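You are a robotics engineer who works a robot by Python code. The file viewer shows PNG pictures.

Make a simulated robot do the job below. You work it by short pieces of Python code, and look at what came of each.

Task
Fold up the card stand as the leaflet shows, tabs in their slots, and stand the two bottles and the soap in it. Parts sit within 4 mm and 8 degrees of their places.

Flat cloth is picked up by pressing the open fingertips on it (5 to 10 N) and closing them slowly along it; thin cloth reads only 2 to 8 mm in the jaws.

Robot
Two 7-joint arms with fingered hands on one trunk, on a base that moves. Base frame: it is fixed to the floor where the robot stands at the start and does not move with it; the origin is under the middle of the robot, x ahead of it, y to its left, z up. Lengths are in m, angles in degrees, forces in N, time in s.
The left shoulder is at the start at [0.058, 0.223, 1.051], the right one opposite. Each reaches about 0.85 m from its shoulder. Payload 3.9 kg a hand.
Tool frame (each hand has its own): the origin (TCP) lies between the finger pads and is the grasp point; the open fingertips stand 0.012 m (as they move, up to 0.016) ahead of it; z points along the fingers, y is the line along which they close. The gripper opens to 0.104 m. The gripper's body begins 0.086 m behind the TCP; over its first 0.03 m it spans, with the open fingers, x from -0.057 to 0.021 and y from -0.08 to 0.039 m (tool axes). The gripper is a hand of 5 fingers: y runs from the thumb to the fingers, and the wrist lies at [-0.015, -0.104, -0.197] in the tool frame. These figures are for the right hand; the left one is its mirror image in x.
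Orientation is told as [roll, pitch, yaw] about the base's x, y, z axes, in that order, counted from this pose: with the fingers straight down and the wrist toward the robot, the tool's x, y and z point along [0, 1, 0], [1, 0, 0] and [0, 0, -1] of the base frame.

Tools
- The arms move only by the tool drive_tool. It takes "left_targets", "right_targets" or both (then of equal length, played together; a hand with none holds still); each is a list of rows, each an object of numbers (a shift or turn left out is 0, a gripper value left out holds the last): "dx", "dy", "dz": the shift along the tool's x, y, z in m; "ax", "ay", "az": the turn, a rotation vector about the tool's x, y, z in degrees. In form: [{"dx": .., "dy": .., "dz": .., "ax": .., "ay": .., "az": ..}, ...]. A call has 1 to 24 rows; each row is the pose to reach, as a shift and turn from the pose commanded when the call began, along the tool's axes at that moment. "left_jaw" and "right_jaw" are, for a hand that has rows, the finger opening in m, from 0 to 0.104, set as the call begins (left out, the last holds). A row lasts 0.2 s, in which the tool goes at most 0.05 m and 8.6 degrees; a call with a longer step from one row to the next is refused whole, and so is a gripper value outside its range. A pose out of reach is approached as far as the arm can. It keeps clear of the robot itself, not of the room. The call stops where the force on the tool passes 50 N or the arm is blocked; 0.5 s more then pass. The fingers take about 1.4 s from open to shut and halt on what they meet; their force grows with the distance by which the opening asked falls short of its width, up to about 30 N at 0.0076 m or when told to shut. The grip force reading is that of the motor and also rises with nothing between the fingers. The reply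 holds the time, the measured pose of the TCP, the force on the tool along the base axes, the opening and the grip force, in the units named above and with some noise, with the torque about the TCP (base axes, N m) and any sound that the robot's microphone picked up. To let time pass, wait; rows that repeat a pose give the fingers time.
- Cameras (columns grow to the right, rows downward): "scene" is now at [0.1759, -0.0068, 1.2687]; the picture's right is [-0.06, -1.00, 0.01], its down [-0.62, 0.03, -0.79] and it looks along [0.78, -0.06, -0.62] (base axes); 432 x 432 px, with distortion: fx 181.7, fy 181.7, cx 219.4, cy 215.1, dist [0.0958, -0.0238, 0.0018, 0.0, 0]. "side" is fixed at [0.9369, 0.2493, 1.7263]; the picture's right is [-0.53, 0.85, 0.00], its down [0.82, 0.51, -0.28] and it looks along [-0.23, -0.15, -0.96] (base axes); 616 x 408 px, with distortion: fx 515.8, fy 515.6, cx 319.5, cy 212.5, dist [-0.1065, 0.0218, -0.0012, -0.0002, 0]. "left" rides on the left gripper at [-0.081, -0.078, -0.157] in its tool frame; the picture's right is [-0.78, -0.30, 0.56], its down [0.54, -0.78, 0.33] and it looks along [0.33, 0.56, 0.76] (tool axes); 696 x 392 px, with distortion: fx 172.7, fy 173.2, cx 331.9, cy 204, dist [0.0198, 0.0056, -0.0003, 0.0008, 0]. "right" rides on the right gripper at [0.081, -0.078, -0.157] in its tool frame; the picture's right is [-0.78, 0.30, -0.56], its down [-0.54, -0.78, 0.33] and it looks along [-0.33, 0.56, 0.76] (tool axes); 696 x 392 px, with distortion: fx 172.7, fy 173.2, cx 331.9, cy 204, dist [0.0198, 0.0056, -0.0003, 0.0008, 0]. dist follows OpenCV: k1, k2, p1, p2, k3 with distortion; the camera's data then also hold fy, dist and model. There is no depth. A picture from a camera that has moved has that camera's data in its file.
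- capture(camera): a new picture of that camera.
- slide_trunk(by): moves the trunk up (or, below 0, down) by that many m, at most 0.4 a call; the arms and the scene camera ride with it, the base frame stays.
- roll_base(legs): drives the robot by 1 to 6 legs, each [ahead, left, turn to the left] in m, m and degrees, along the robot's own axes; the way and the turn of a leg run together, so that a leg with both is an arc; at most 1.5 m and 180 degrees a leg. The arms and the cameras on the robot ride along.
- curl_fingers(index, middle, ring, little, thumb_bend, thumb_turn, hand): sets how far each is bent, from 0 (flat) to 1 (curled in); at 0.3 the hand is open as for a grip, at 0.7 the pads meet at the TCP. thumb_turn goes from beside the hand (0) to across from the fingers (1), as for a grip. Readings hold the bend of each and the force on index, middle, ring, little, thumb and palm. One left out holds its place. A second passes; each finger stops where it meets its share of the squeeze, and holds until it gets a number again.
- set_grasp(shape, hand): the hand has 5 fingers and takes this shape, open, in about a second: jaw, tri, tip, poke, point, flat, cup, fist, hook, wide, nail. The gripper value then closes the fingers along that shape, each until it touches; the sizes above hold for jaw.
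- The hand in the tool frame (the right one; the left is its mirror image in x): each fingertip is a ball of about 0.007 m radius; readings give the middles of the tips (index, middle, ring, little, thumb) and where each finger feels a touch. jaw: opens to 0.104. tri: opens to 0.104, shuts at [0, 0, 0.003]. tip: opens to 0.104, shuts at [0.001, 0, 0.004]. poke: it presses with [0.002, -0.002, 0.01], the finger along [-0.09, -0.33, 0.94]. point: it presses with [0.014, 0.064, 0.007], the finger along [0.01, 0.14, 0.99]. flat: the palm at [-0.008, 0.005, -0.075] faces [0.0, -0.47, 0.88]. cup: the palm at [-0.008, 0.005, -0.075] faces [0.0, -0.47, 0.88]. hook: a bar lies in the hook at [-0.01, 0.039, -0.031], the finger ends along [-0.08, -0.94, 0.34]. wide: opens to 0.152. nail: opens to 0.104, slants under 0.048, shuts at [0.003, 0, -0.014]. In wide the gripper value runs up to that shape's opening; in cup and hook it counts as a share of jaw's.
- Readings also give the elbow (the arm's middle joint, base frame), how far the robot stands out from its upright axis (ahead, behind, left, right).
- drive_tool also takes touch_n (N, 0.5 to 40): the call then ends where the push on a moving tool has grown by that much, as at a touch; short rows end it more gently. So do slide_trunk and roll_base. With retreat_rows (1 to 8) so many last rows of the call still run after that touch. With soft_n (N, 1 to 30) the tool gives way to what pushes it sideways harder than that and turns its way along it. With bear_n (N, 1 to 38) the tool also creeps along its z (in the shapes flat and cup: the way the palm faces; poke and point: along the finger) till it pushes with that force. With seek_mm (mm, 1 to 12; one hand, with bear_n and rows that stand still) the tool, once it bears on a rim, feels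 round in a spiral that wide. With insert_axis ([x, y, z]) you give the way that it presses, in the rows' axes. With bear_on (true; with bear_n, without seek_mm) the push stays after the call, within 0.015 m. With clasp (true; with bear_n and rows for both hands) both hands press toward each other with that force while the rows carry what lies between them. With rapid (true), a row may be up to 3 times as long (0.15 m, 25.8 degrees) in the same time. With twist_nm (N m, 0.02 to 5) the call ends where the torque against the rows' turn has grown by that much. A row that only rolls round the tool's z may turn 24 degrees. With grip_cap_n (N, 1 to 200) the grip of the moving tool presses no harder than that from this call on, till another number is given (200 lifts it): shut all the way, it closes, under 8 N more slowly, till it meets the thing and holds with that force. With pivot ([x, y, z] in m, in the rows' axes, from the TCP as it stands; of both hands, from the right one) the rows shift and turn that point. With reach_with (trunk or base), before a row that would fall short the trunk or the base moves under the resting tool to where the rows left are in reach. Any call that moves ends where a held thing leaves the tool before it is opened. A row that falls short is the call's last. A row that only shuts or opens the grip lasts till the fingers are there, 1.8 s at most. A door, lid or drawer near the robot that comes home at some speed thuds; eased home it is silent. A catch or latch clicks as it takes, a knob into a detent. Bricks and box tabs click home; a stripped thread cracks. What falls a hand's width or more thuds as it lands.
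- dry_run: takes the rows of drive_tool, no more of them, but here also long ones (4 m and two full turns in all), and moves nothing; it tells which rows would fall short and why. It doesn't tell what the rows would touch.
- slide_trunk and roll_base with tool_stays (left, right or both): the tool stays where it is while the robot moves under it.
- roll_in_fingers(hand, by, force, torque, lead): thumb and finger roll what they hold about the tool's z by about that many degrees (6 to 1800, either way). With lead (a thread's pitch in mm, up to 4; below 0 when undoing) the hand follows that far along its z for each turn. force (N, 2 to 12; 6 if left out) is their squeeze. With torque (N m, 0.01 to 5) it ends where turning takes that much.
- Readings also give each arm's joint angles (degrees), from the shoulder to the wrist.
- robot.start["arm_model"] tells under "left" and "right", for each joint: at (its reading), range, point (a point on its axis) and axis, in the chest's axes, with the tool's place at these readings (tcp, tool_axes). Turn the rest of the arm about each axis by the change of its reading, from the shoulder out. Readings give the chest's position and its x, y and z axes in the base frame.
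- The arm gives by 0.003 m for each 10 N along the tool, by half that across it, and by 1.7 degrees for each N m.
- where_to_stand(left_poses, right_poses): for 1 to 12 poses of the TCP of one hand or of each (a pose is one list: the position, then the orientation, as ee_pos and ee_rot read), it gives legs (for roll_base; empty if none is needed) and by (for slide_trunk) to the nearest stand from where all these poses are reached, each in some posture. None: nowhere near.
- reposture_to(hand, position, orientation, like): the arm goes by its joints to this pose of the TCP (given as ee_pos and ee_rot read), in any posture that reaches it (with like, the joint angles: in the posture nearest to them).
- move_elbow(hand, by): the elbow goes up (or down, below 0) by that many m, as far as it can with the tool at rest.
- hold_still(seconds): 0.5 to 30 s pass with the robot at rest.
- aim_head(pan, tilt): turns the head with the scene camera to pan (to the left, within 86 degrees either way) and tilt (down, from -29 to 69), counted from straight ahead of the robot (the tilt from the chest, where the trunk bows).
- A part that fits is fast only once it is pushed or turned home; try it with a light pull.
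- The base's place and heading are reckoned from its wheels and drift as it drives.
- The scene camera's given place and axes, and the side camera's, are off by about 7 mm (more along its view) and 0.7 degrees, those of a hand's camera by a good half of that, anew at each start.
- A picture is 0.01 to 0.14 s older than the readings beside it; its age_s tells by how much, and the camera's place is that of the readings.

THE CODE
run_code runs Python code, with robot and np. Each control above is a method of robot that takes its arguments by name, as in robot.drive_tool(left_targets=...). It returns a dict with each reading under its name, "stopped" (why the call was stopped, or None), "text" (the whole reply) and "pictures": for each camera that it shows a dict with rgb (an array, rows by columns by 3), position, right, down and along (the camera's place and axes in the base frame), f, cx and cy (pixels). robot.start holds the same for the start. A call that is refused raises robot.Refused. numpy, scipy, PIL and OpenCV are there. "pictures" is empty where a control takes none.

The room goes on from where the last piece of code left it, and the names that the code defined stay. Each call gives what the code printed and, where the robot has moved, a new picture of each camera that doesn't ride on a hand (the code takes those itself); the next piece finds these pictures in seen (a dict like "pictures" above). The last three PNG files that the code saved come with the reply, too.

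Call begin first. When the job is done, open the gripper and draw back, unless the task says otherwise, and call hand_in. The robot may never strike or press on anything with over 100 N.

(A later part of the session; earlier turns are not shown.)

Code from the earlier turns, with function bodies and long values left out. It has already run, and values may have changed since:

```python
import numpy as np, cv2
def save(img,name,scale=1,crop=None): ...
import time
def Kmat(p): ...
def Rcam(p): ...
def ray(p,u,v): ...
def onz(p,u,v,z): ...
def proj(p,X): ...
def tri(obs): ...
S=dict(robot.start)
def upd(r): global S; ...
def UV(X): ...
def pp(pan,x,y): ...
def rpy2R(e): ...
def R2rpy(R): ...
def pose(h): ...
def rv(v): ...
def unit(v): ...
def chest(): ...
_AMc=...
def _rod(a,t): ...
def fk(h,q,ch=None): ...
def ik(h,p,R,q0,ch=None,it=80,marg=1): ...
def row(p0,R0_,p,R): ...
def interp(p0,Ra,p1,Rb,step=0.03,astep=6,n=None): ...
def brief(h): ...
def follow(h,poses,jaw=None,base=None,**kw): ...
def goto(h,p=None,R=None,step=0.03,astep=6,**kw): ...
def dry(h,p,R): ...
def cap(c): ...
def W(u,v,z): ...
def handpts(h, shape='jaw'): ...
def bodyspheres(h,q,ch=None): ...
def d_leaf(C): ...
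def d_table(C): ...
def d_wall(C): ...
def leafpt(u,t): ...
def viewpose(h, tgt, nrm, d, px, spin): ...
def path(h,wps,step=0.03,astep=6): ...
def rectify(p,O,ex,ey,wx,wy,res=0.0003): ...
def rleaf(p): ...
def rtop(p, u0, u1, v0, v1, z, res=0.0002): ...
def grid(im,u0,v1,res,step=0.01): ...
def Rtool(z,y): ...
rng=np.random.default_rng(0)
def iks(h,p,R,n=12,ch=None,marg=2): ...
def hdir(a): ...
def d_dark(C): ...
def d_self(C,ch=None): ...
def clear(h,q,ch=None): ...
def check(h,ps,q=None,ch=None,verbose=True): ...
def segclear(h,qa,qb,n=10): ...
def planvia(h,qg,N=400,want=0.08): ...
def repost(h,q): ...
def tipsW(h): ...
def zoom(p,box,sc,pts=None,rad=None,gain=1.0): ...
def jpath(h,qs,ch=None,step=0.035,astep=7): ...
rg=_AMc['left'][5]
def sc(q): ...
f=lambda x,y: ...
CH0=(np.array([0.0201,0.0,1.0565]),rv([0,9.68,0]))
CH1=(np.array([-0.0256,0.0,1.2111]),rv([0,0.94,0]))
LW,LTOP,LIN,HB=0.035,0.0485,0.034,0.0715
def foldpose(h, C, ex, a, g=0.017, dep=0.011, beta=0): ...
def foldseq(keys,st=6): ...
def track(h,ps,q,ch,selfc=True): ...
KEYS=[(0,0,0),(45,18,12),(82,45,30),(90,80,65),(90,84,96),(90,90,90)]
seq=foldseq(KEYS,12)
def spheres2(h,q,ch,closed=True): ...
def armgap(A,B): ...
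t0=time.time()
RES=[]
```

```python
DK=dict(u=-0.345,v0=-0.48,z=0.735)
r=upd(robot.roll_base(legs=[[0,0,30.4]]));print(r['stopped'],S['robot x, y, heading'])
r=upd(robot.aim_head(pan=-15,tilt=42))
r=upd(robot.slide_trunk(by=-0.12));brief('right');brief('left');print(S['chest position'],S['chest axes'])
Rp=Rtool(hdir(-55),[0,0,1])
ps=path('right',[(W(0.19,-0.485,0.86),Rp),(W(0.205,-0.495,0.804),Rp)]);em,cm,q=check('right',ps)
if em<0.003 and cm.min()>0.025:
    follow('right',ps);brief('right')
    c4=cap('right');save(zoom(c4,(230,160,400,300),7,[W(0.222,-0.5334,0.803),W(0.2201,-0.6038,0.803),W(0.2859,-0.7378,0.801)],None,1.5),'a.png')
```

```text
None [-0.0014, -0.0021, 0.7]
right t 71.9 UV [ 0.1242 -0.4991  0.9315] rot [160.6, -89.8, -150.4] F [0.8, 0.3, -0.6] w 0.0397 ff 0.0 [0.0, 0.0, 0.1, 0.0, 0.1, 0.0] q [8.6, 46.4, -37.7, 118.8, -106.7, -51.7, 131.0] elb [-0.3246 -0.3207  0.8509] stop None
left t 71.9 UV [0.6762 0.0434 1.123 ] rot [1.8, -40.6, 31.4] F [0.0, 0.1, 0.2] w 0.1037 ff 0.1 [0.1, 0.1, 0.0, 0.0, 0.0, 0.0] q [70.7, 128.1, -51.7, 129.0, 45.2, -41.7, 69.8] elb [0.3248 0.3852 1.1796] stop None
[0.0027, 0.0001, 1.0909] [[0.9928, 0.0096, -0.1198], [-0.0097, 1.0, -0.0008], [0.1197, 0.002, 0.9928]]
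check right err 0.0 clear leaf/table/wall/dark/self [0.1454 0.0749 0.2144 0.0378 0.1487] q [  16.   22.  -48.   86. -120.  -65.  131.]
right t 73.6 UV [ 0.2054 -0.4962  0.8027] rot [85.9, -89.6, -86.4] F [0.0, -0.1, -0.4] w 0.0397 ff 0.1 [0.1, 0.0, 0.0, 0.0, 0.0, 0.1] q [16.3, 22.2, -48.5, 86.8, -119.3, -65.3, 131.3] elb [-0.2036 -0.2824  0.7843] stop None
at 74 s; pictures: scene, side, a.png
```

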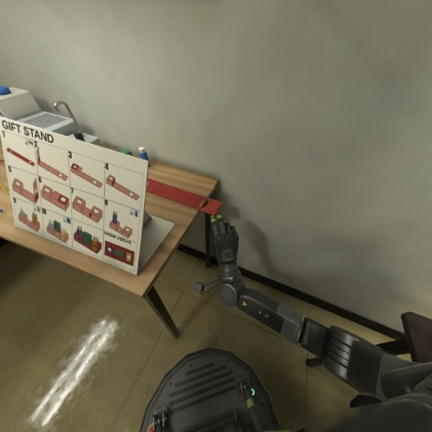

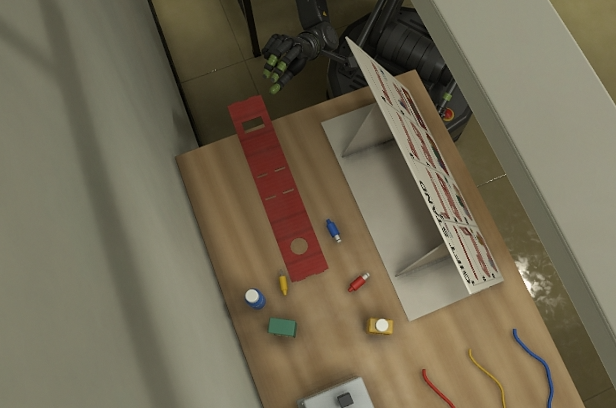

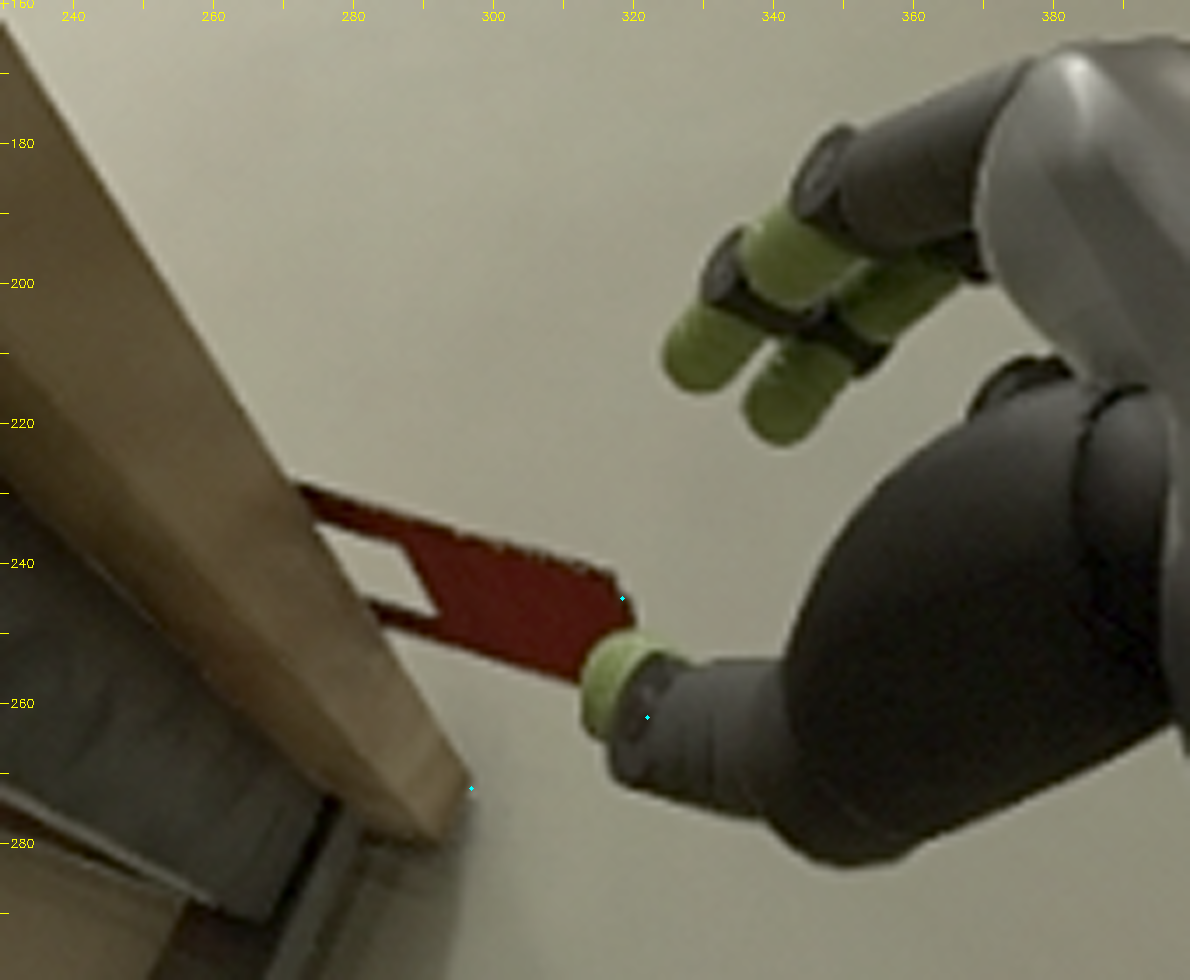

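```python
pg=W(0.239,-0.545,0.804)
goto('right',pg,Rp,step=0.01);goto('right',pg,Rp);brief('right')
r=upd(robot.drive_tool(right_targets=[{}]*2,right_jaw=0.012,grip_cap_n=20))
r=upd(robot.drive_tool(right_targets=[{}]*4,right_jaw=0.0,grip_cap_n=20));brief('right');print(S['right_fingertips'])
ps=path('right',[(pg+W(-0.04,0,0.002),Rp),(pg+W(-0.04,0,0.09),Rp)],step=0.008);check('right',ps)
follow('right',ps);brief('right');print(S['right_fingertips'])
c5=cap('right');save(zoom(c5,(0,60,400,330),3.5,None,None,1.3),'a.png')
```

```text
right t 76.7 UV [ 0.2383 -0.544   0.8041] rot [-122.7, -89.6, 122.2] F [-0.5, -0.4, -0.2] w 0.0397 ff 0.1 [0.1, 0.1, 0.1, 0.1, 0.0, 0.1] q [24.4, 19.0, -47.6, 77.0, -119.1, -62.8, 135.6] elb [-0.1641 -0.3081  0.7899] stop None
right t 80.1 UV [ 0.2383 -0.5445  0.8039] rot [-122.5, -89.4, 122.1] F [0.6, -0.1, 0.0] w 0.0 ff 20.3 [8.9, 10.4, 0.0, 0.1, 19.2, 0.0] q [24.5, 19.1, -47.6, 76.9, -119.1, -62.8, 135.7] elb [-0.1657 -0.3101  0.7868] stop None
[[0.0076, 0.0066, 0.0038], [-0.0071, 0.0063, 0.0031], [-0.0245, -0.0072, -0.062], [-0.036, -0.0062, -0.067], [0.0003, -0.0047, 0.0026]]
check right err 0.0002 clear leaf/table/wall/dark/self [0.1514 0.0495 0.1679 0.076  0.1445] q [  20.   27.  -40.  100. -109.  -52.  123.]
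right t 83.7 UV [ 0.1979 -0.5474  0.8954] rot [74.6, -89.7, -75.5] F [0.8, -0.3, 0.3] w 0.0 ff 20.0 [8.7, 9.0, 0.0, 0.0, 17.9, 0.0] q [19.7, 27.6, -40.6, 100.6, -108.1, -52.4, 122.2] elb [-0.2178 -0.3151  0.7992] stop None
[[0.009, 0.0057, 0.0048], [-0.0088, 0.0072, 0.004], [-0.0249, -0.0043, -0.065], [-0.0369, -0.0056, -0.0701], [0.0003, -0.0047, 0.0026]]
at 84 s; pictures: scene, side, a.png
```

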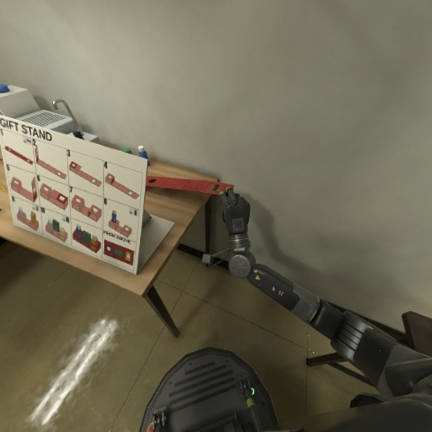

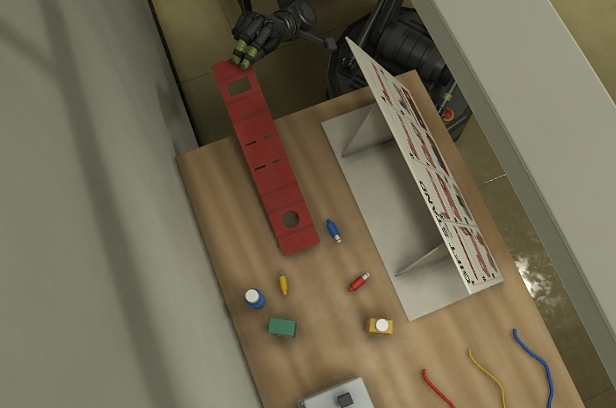

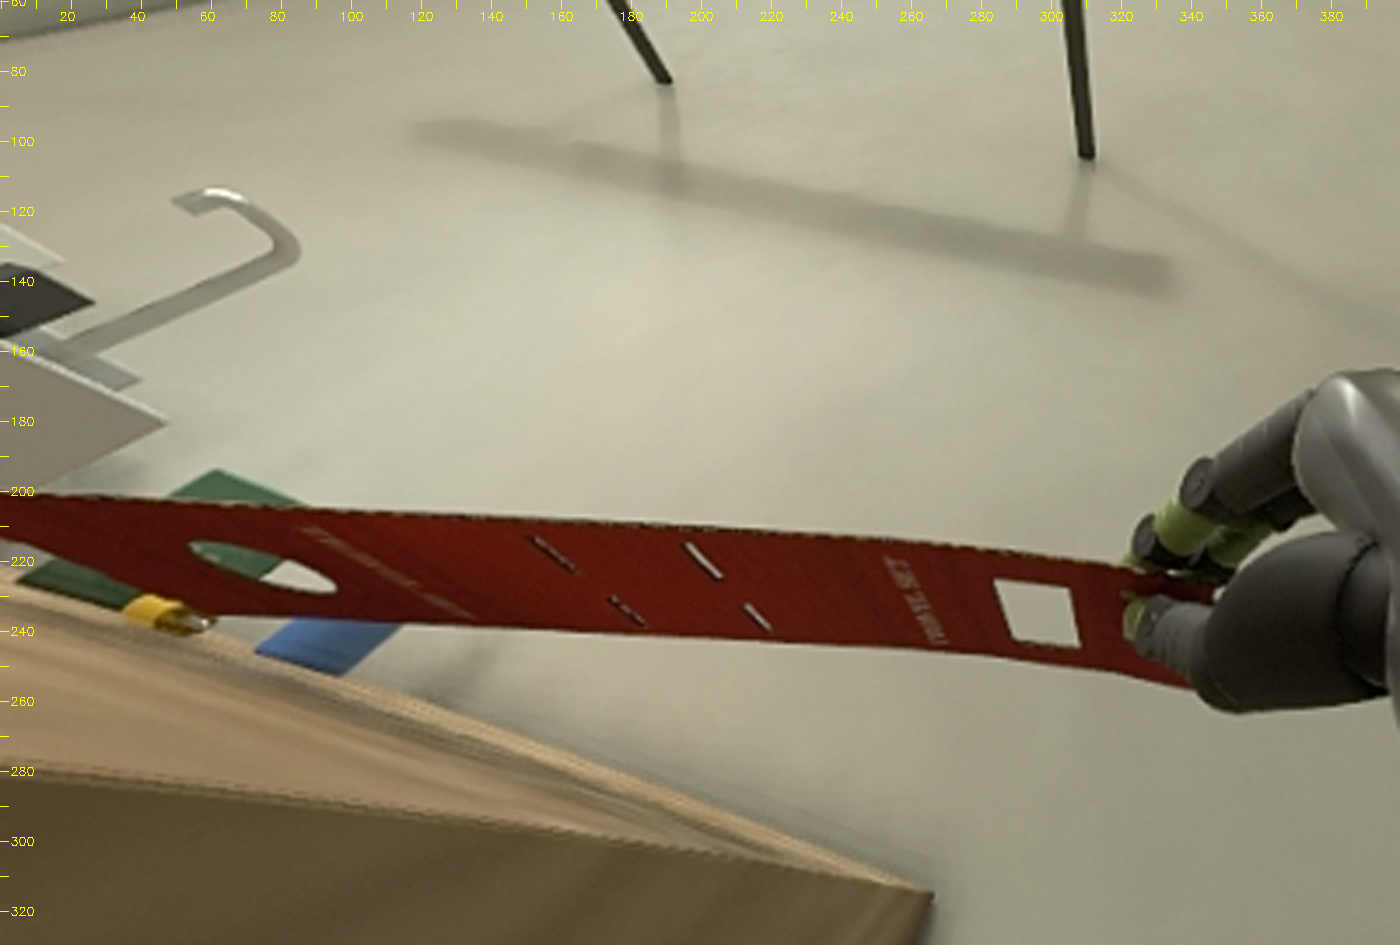

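```python
ps=path('right',[(pg+W(-0.04,0,0.001),Rp),(pg+W(-0.097,0,0.0),Rp)],step=0.008);em,cm,q=check('right',ps)
if em<0.003 and cm.min()>0.01:
    follow('right',ps);brief('right')
    s=cap('side');save(grid(rtop(s,0.05,0.65,-0.75,-0.42,0.803,0.0004),0.05,-0.42,0.0004),'b.png')
```

```text
check right err 0.0001 clear leaf/table/wall/dark/self [0.1534 0.0809 0.1656 0.0494 0.1607] q [  15.   32.  -45.   89. -117.  -65.  138.]
right t 88.2 UV [ 0.1428 -0.5434  0.8036] rot [88.3, -89.6, -89.0] F [-0.6, -0.2, 0.5] w 0.0 ff 19.5 [10.1, 9.3, 0.0, 0.0, 19.4, 0.0] q [14.7, 32.1, -45.0, 89.3, -116.7, -65.6, 138.1] elb [-0.2535 -0.3041  0.8014] stop None
at 88 s; pictures: scene, side, b.png
```

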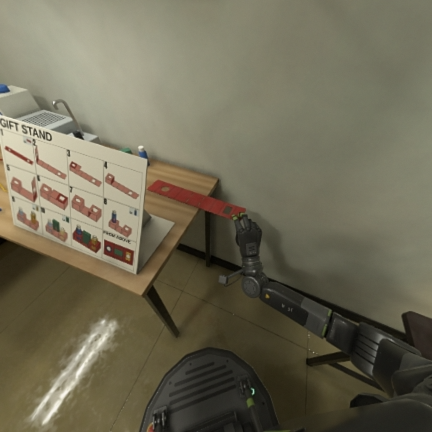

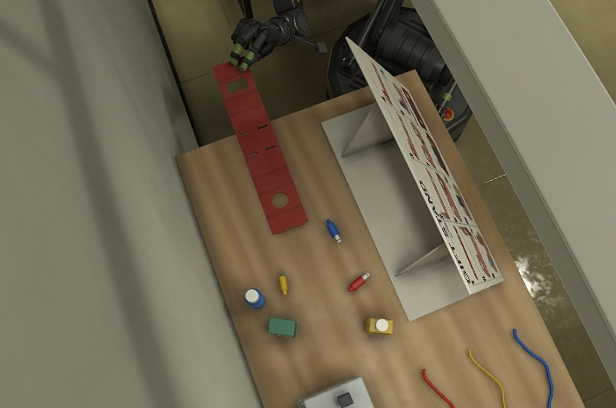

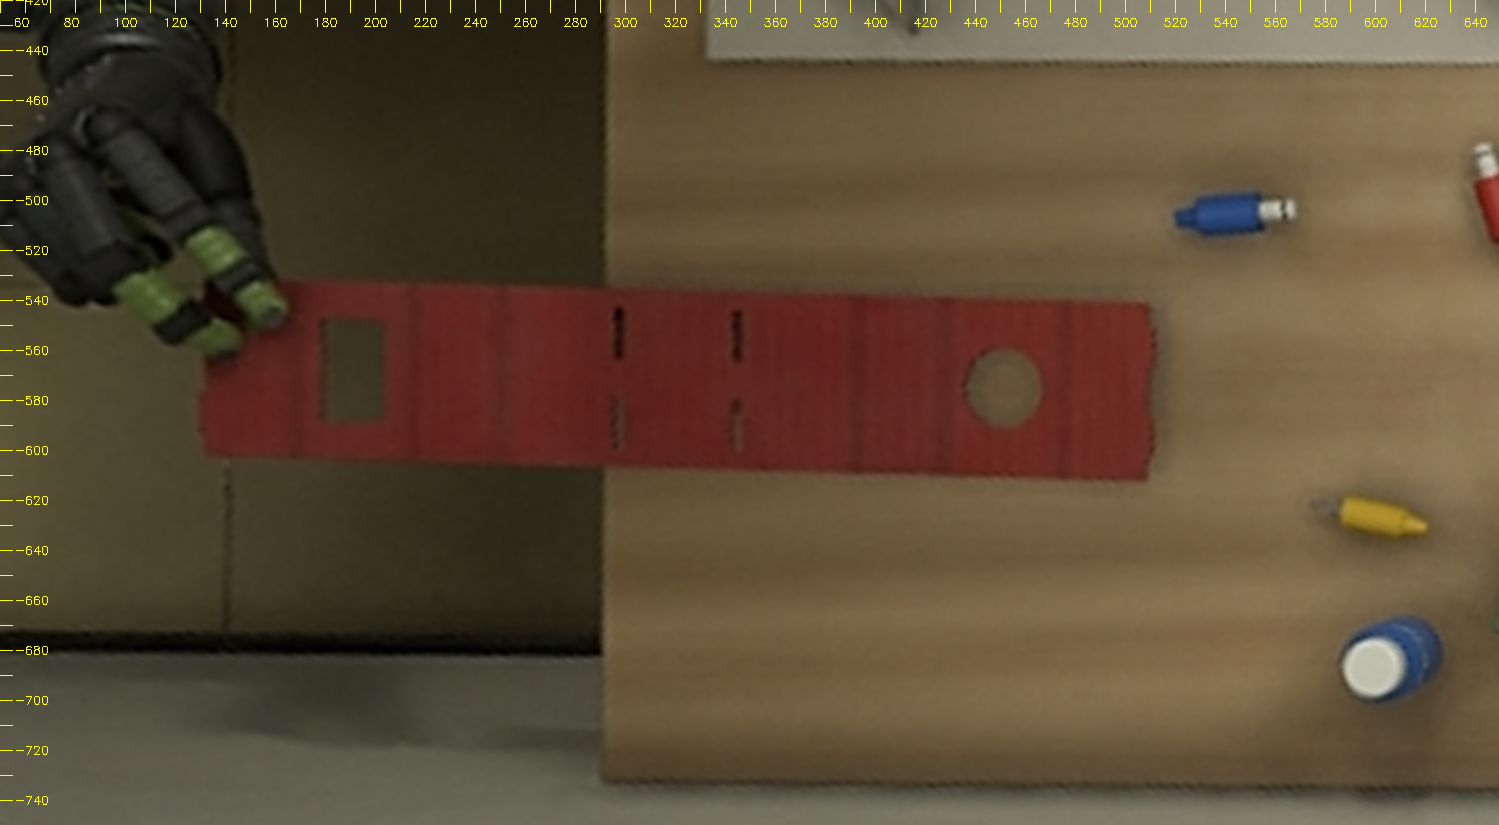

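```python
c6=cap('right')
r=upd(robot.drive_tool(right_targets=[{}]*3,right_jaw=0.008))
r=upd(robot.drive_tool(right_targets=[{}]*3,right_jaw=0.02))
r=upd(robot.drive_tool(right_targets=[{}]*3,right_jaw=0.04));brief('right')
c7=cap('right')
save(np.vstack([zoom(c6,(140,160,400,290),5,None,None,1.3),zoom(c7,(140,160,400,290),5,None,None,1.3)]),'a.png')
s=cap('side');save(grid(rtop(s,0.05,0.65,-0.75,-0.42,0.803,0.0004),0.05,-0.42,0.0004),'b.png')
```

```text
right t 92.4 UV [ 0.1429 -0.5433  0.8032] rot [84.2, -89.7, -85.0] F [-0.2, -0.8, -0.5] w 0.0394 ff 0.0 [0.0, 0.1, 0.1, 0.0, 0.0, 0.0] q [14.7, 32.1, -45.0, 89.3, -116.7, -65.6, 138.1] elb [-0.2535 -0.3041  0.8014] stop None
at 92 s; pictures: scene, side, a.png, b.png
```

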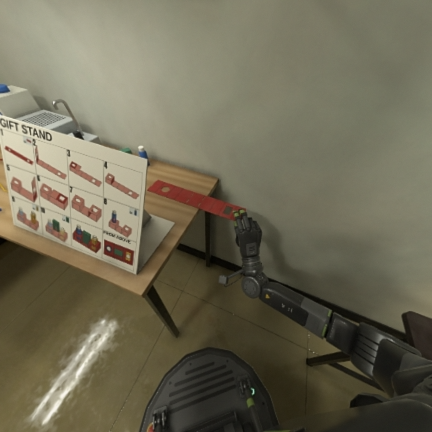

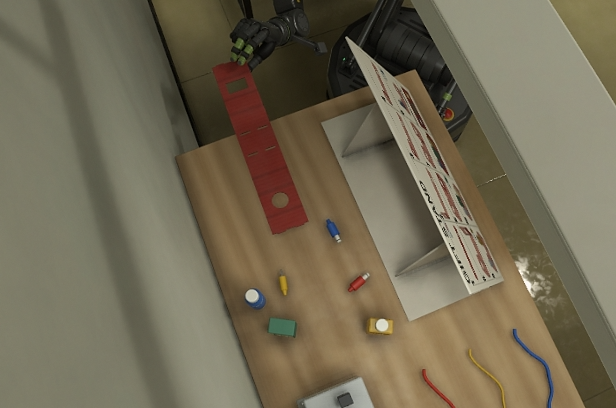

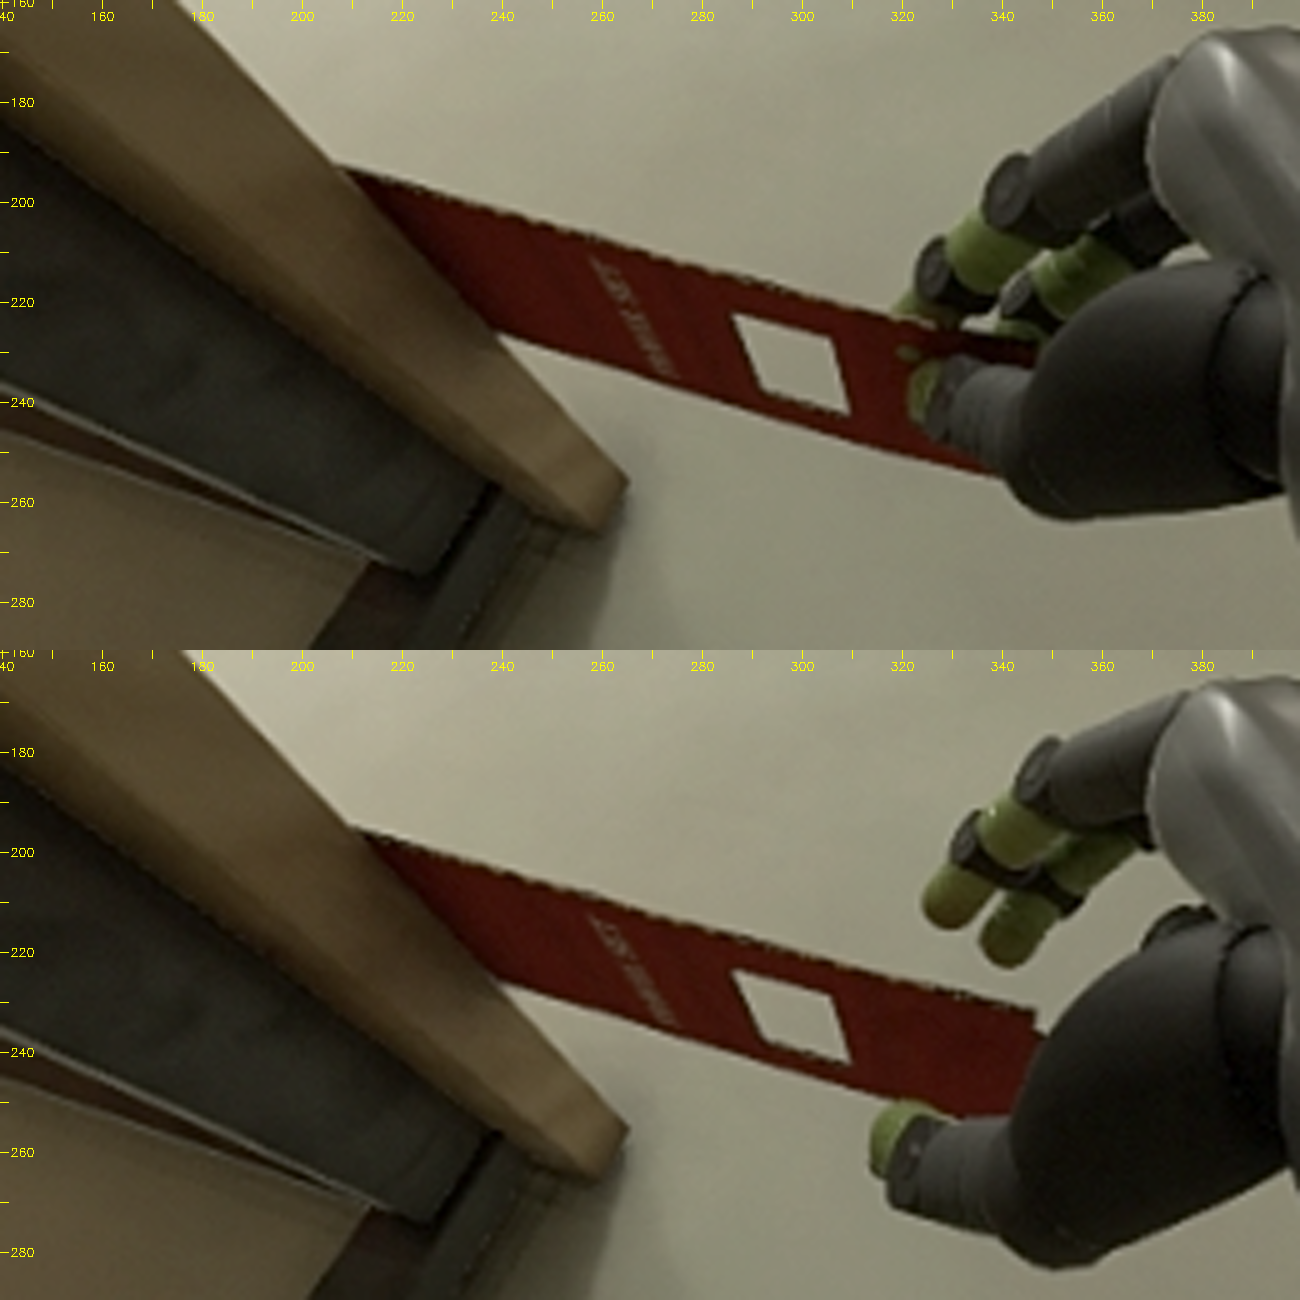

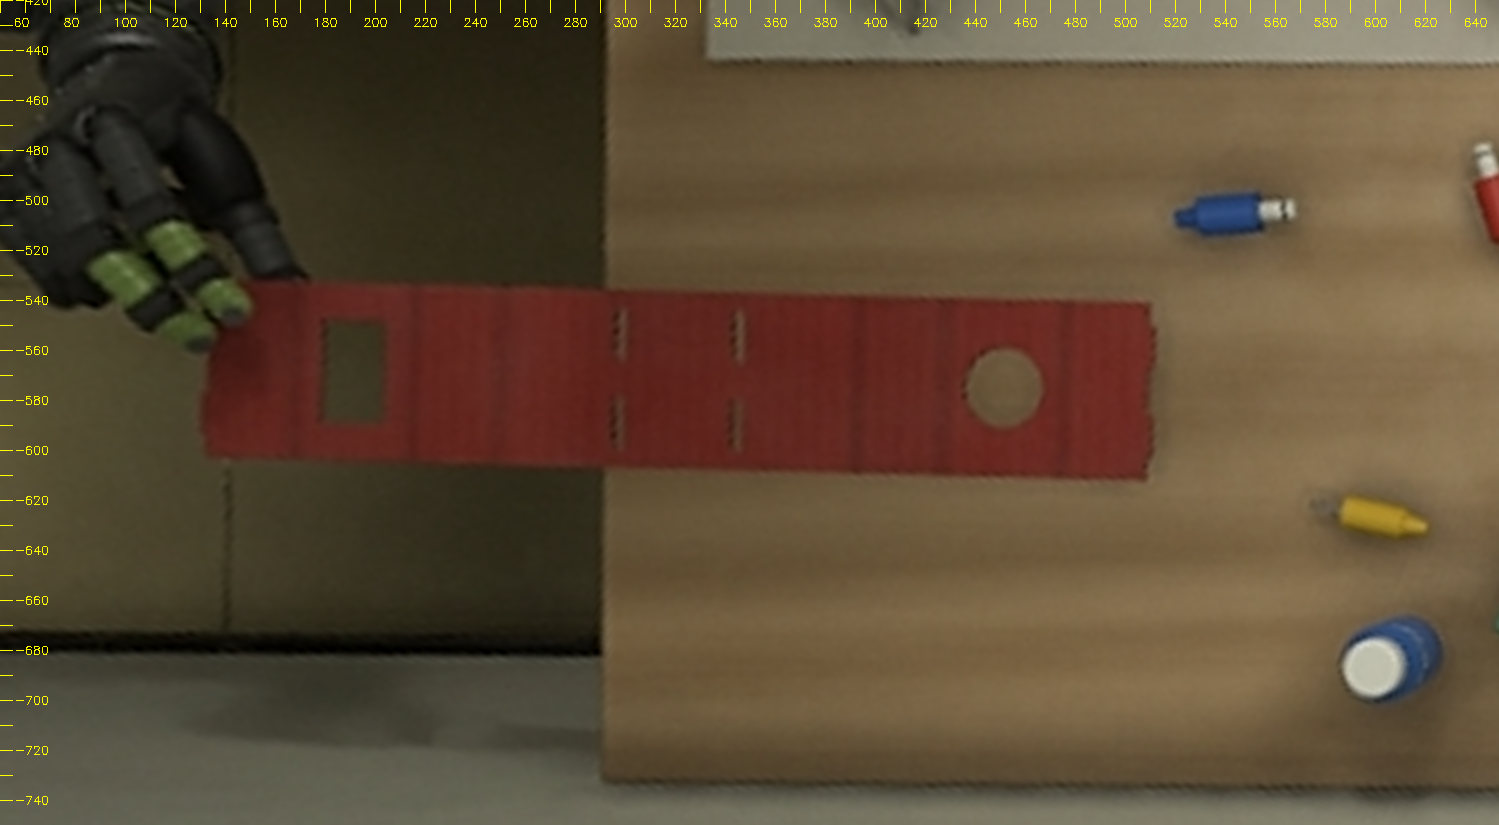

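```python
pg=W(0.260,-0.5415,0.802)
ps=path('right',[(W(0.135,-0.505,0.803),Rp),(W(0.245,-0.505,0.802),Rp),(pg,Rp)],step=0.012);em,cm,q=check('right',ps)
C,r_=spheres2('right',q,None);print((d_table(C)-r_).round(3))
if em<0.003 and cm.min()>0.0:
    follow('right',ps,touch_n=6);goto('right',pg,Rp);brief('right')
    c8=cap('right');save(zoom(c8,(180,140,420,300),6,None,None,1.3),'a.png')
    s=cap('side');save(grid(rtop(s,0.05,0.65,-0.75,-0.42,0.803,0.0004),0.05,-0.42,0.0004),'b.png')
```

```text
check right err 0.0002 clear leaf/table/wall/dark/self [0.124  0.0199 0.1714 0.0364 0.1291] q [  27.   16.  -49.   73. -119.  -63.  136.]
[0.014 0.026 0.073 0.086 0.02  0.035 0.054 0.041 0.077 0.061 0.096 0.065 0.08  0.105 0.028 0.067 0.464 0.424 0.394 0.375 0.368 0.383 0.327 0.272 0.216 0.161
 0.105 0.102 0.119]
right t 100.6 UV [ 0.2596 -0.5413  0.8023] rot [-31.8, -89.9, 31.3] F [-0.1, 0.6, 1.0] w 0.0394 ff 0.1 [0.0, 0.0, 0.0, 0.1, 0.0, 0.0] q [26.3, 15.8, -48.5, 73.3, -119.3, -63.2, 135.4] elb [-0.1415 -0.3036  0.7889] stop None
at 101 s; pictures: scene, side, a.png, b.png
```

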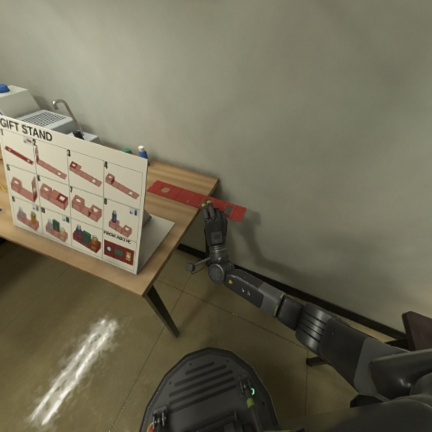

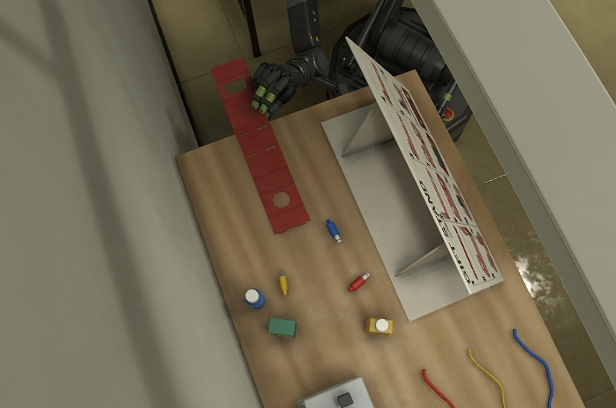

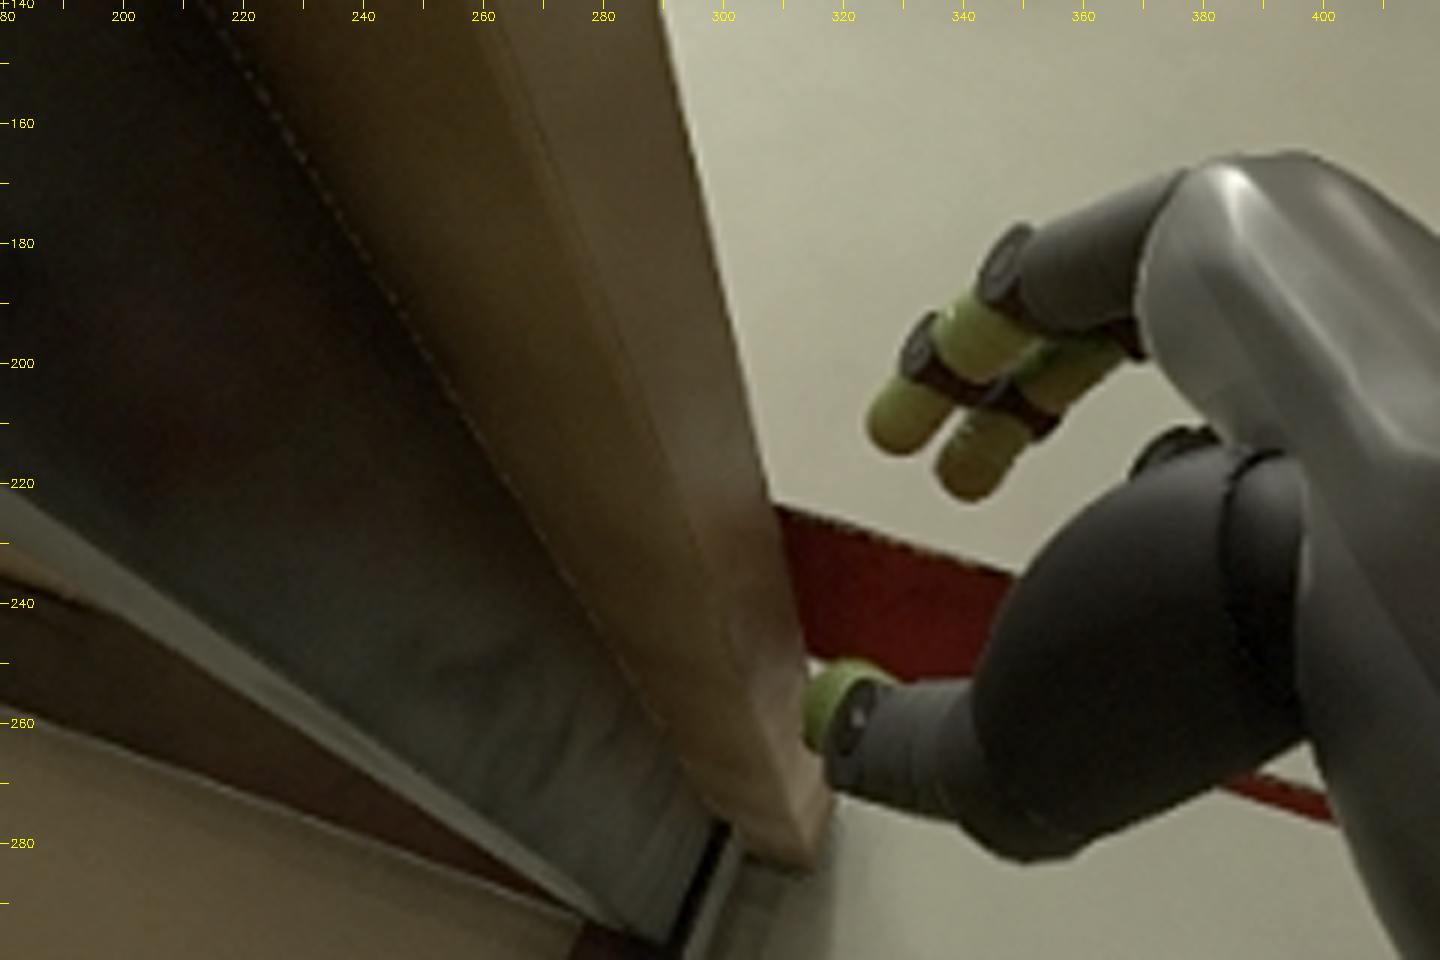

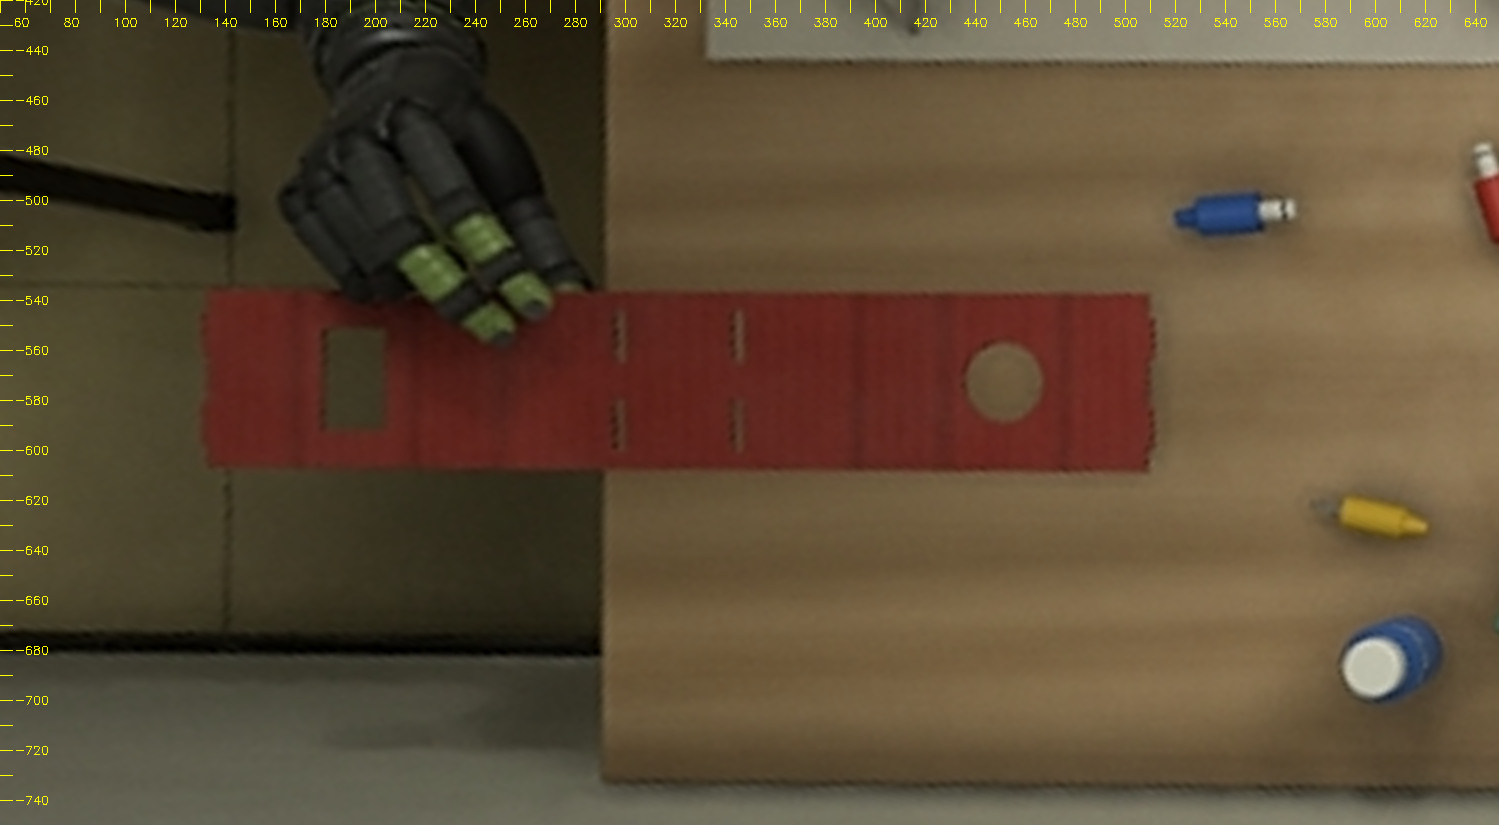

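```python
r=upd(robot.drive_tool(right_targets=[{}]*2,right_jaw=0.012,grip_cap_n=12))
r=upd(robot.drive_tool(right_targets=[{}]*4,right_jaw=0.0,grip_cap_n=12));brief('right');print(S['right_fingertips'])
ps=path('right',[(pg+W(0,0,0.05),Rp)],step=0.006);check('right',ps)
follow('right',ps);brief('right');print(S['right_fingertips'])
c5=cap('right');save(zoom(c5,(60,100,460,350),3.5,None,None,1.3),'a.png')
s=cap('side');save(grid(rtop(s,0.05,0.65,-0.75,-0.42,0.853,0.0004),0.05,-0.42,0.0004),'b.png')
```

```text
right t 104.2 UV [ 0.2597 -0.5408  0.802 ] rot [-66.6, -89.9, 66.1] F [0.1, 0.2, -0.4] w 0.0 ff 12.8 [4.8, 6.9, 0.0, 0.0, 11.5, 0.1] q [26.4, 15.7, -48.6, 73.1, -119.3, -63.3, 135.5] elb [-0.1396 -0.3045  0.7845] stop None
[[0.0079, 0.0065, 0.0035], [-0.0073, 0.0057, 0.0048], [-0.0244, -0.0067, -0.0623], [-0.036, -0.0088, -0.0676], [0.0002, -0.0056, 0.0032]]
check right err 0.0002 clear leaf/table/wall/dark/self [0.1145 0.0198 0.1715 0.1325 0.1305] q [  26.   18.  -45.   84. -115.  -57.  128.]
right t 106.4 UV [ 0.261  -0.5423  0.8512] rot [-44.9, -89.9, 44.3] F [0.4, 0.5, -0.1] w 0.0 ff 8.4 [2.2, 4.6, 0.0, 0.1, 6.0, 0.0] q [25.9, 17.8, -45.8, 84.0, -114.9, -56.6, 127.7] elb [-0.1531 -0.3119  0.7893] stop None
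[[0.0084, 0.0048, 0.003], [-0.0096, 0.0059, 0.0041], [-0.0249, -0.0039, -0.065], [-0.0373, -0.0061, -0.0697], [0.0002, -0.0036, 0.0025]]
at 106 s; pictures: scene, side, a.png, b.png
```

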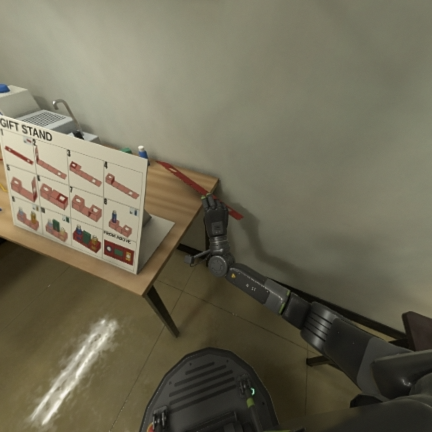

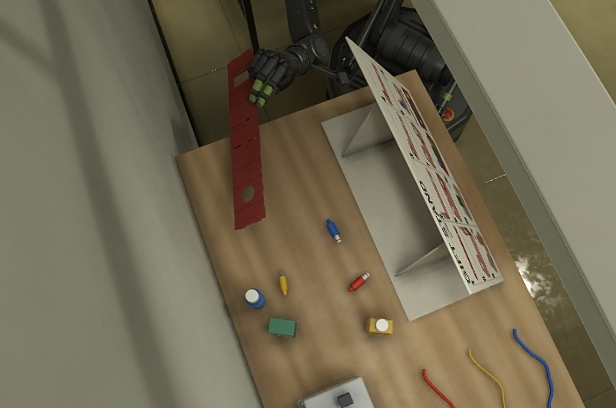

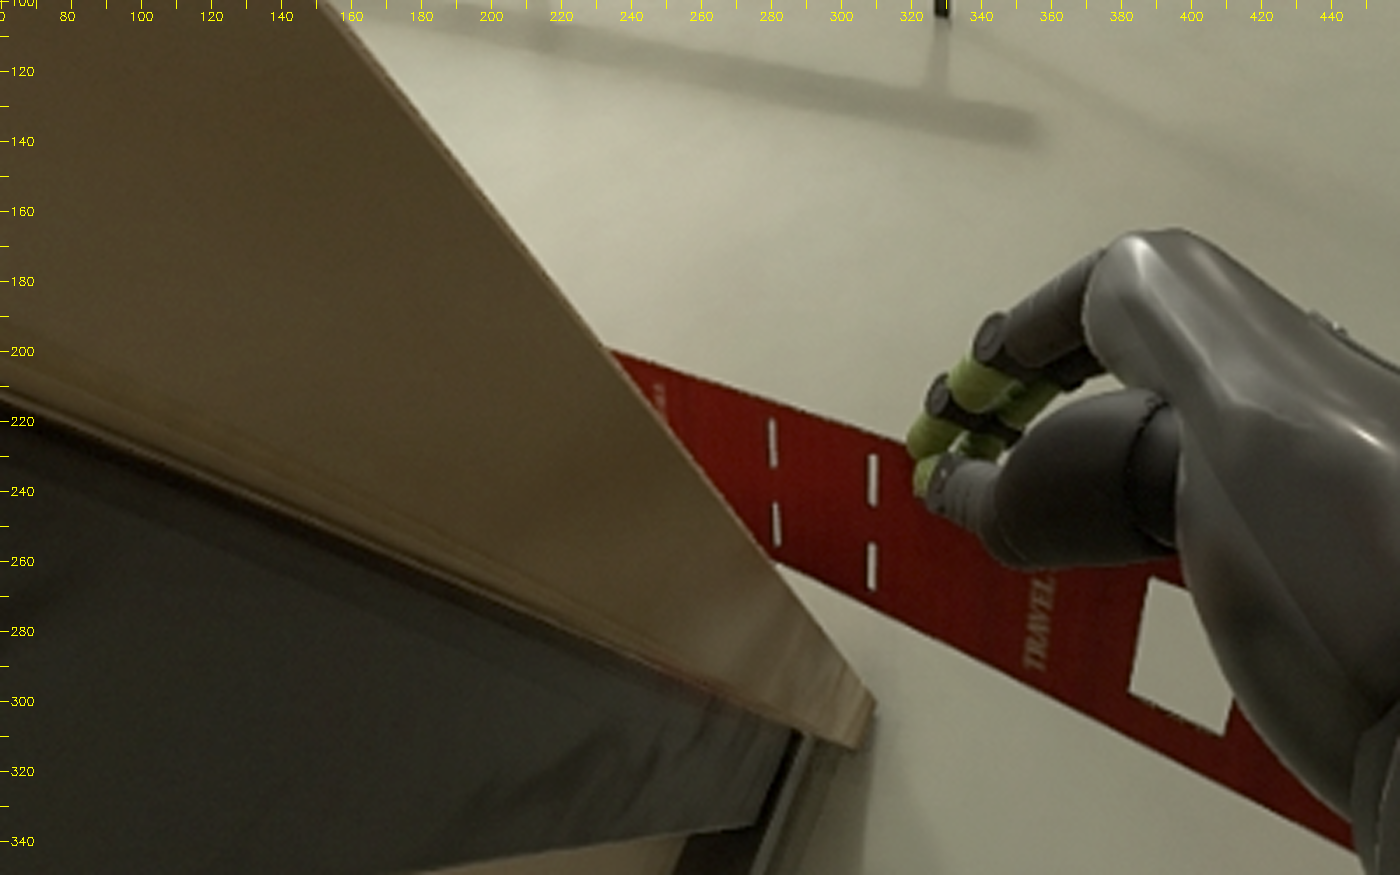

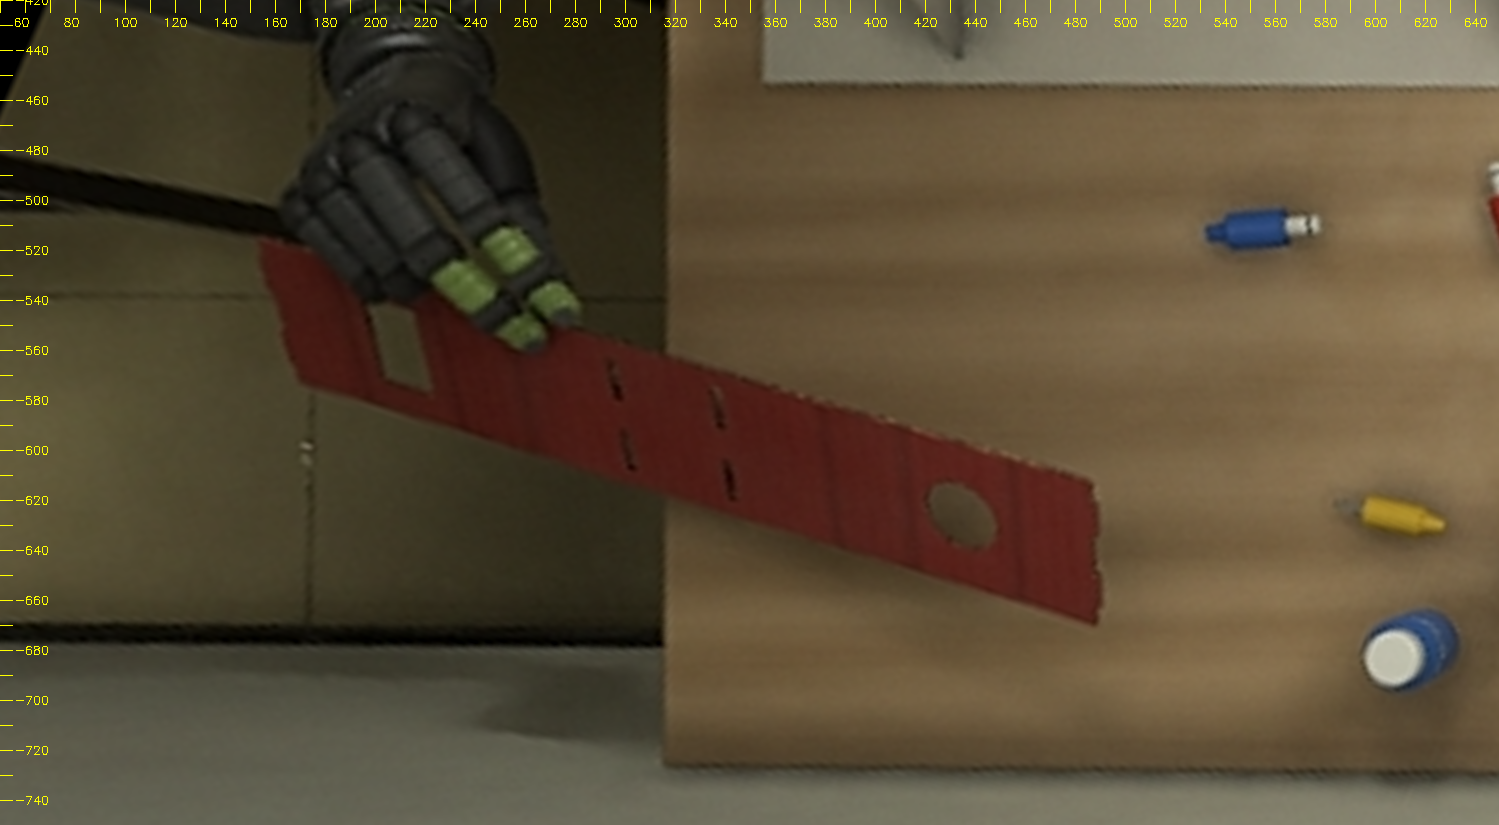

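```python
Rq=Rtool(hdir(-47),[0,0,1])
ps=path('right',[(W(0.269,-0.5415,0.845),Rq),(W(0.269,-0.5415,0.806),Rq)],step=0.004,astep=1.5)
follow('right',ps);brief('right');print(S['right_fingertips'])
c5=cap('right');save(zoom(c5,(160,140,460,330),4.5,None,None,1.3),'a.png')
s=cap('side');save(grid(rtop(s,0.05,0.65,-0.75,-0.42,0.803,0.0004),0.05,-0.42,0.0004),'b.png')
```

```text
right t 110.1 UV [ 0.2687 -0.5422  0.8067] rot [-109.0, -89.7, 116.3] F [-0.2, -0.1, 0.6] w 0.0 ff 11.0 [3.3, 9.3, 0.0, 0.1, 8.5, 0.0] q [29.3, 19.7, -52.3, 73.5, -119.8, -60.8, 142.9] elb [-0.156  -0.3312  0.7987] stop None
[[0.0071, 0.0036, 0.0025], [-0.0096, 0.0059, 0.0041], [-0.0249, -0.0039, -0.065], [-0.0373, -0.0061, -0.0697], [-0.0016, -0.0046, 0.0026]]
at 110 s; pictures: scene, side, a.png, b.png
```

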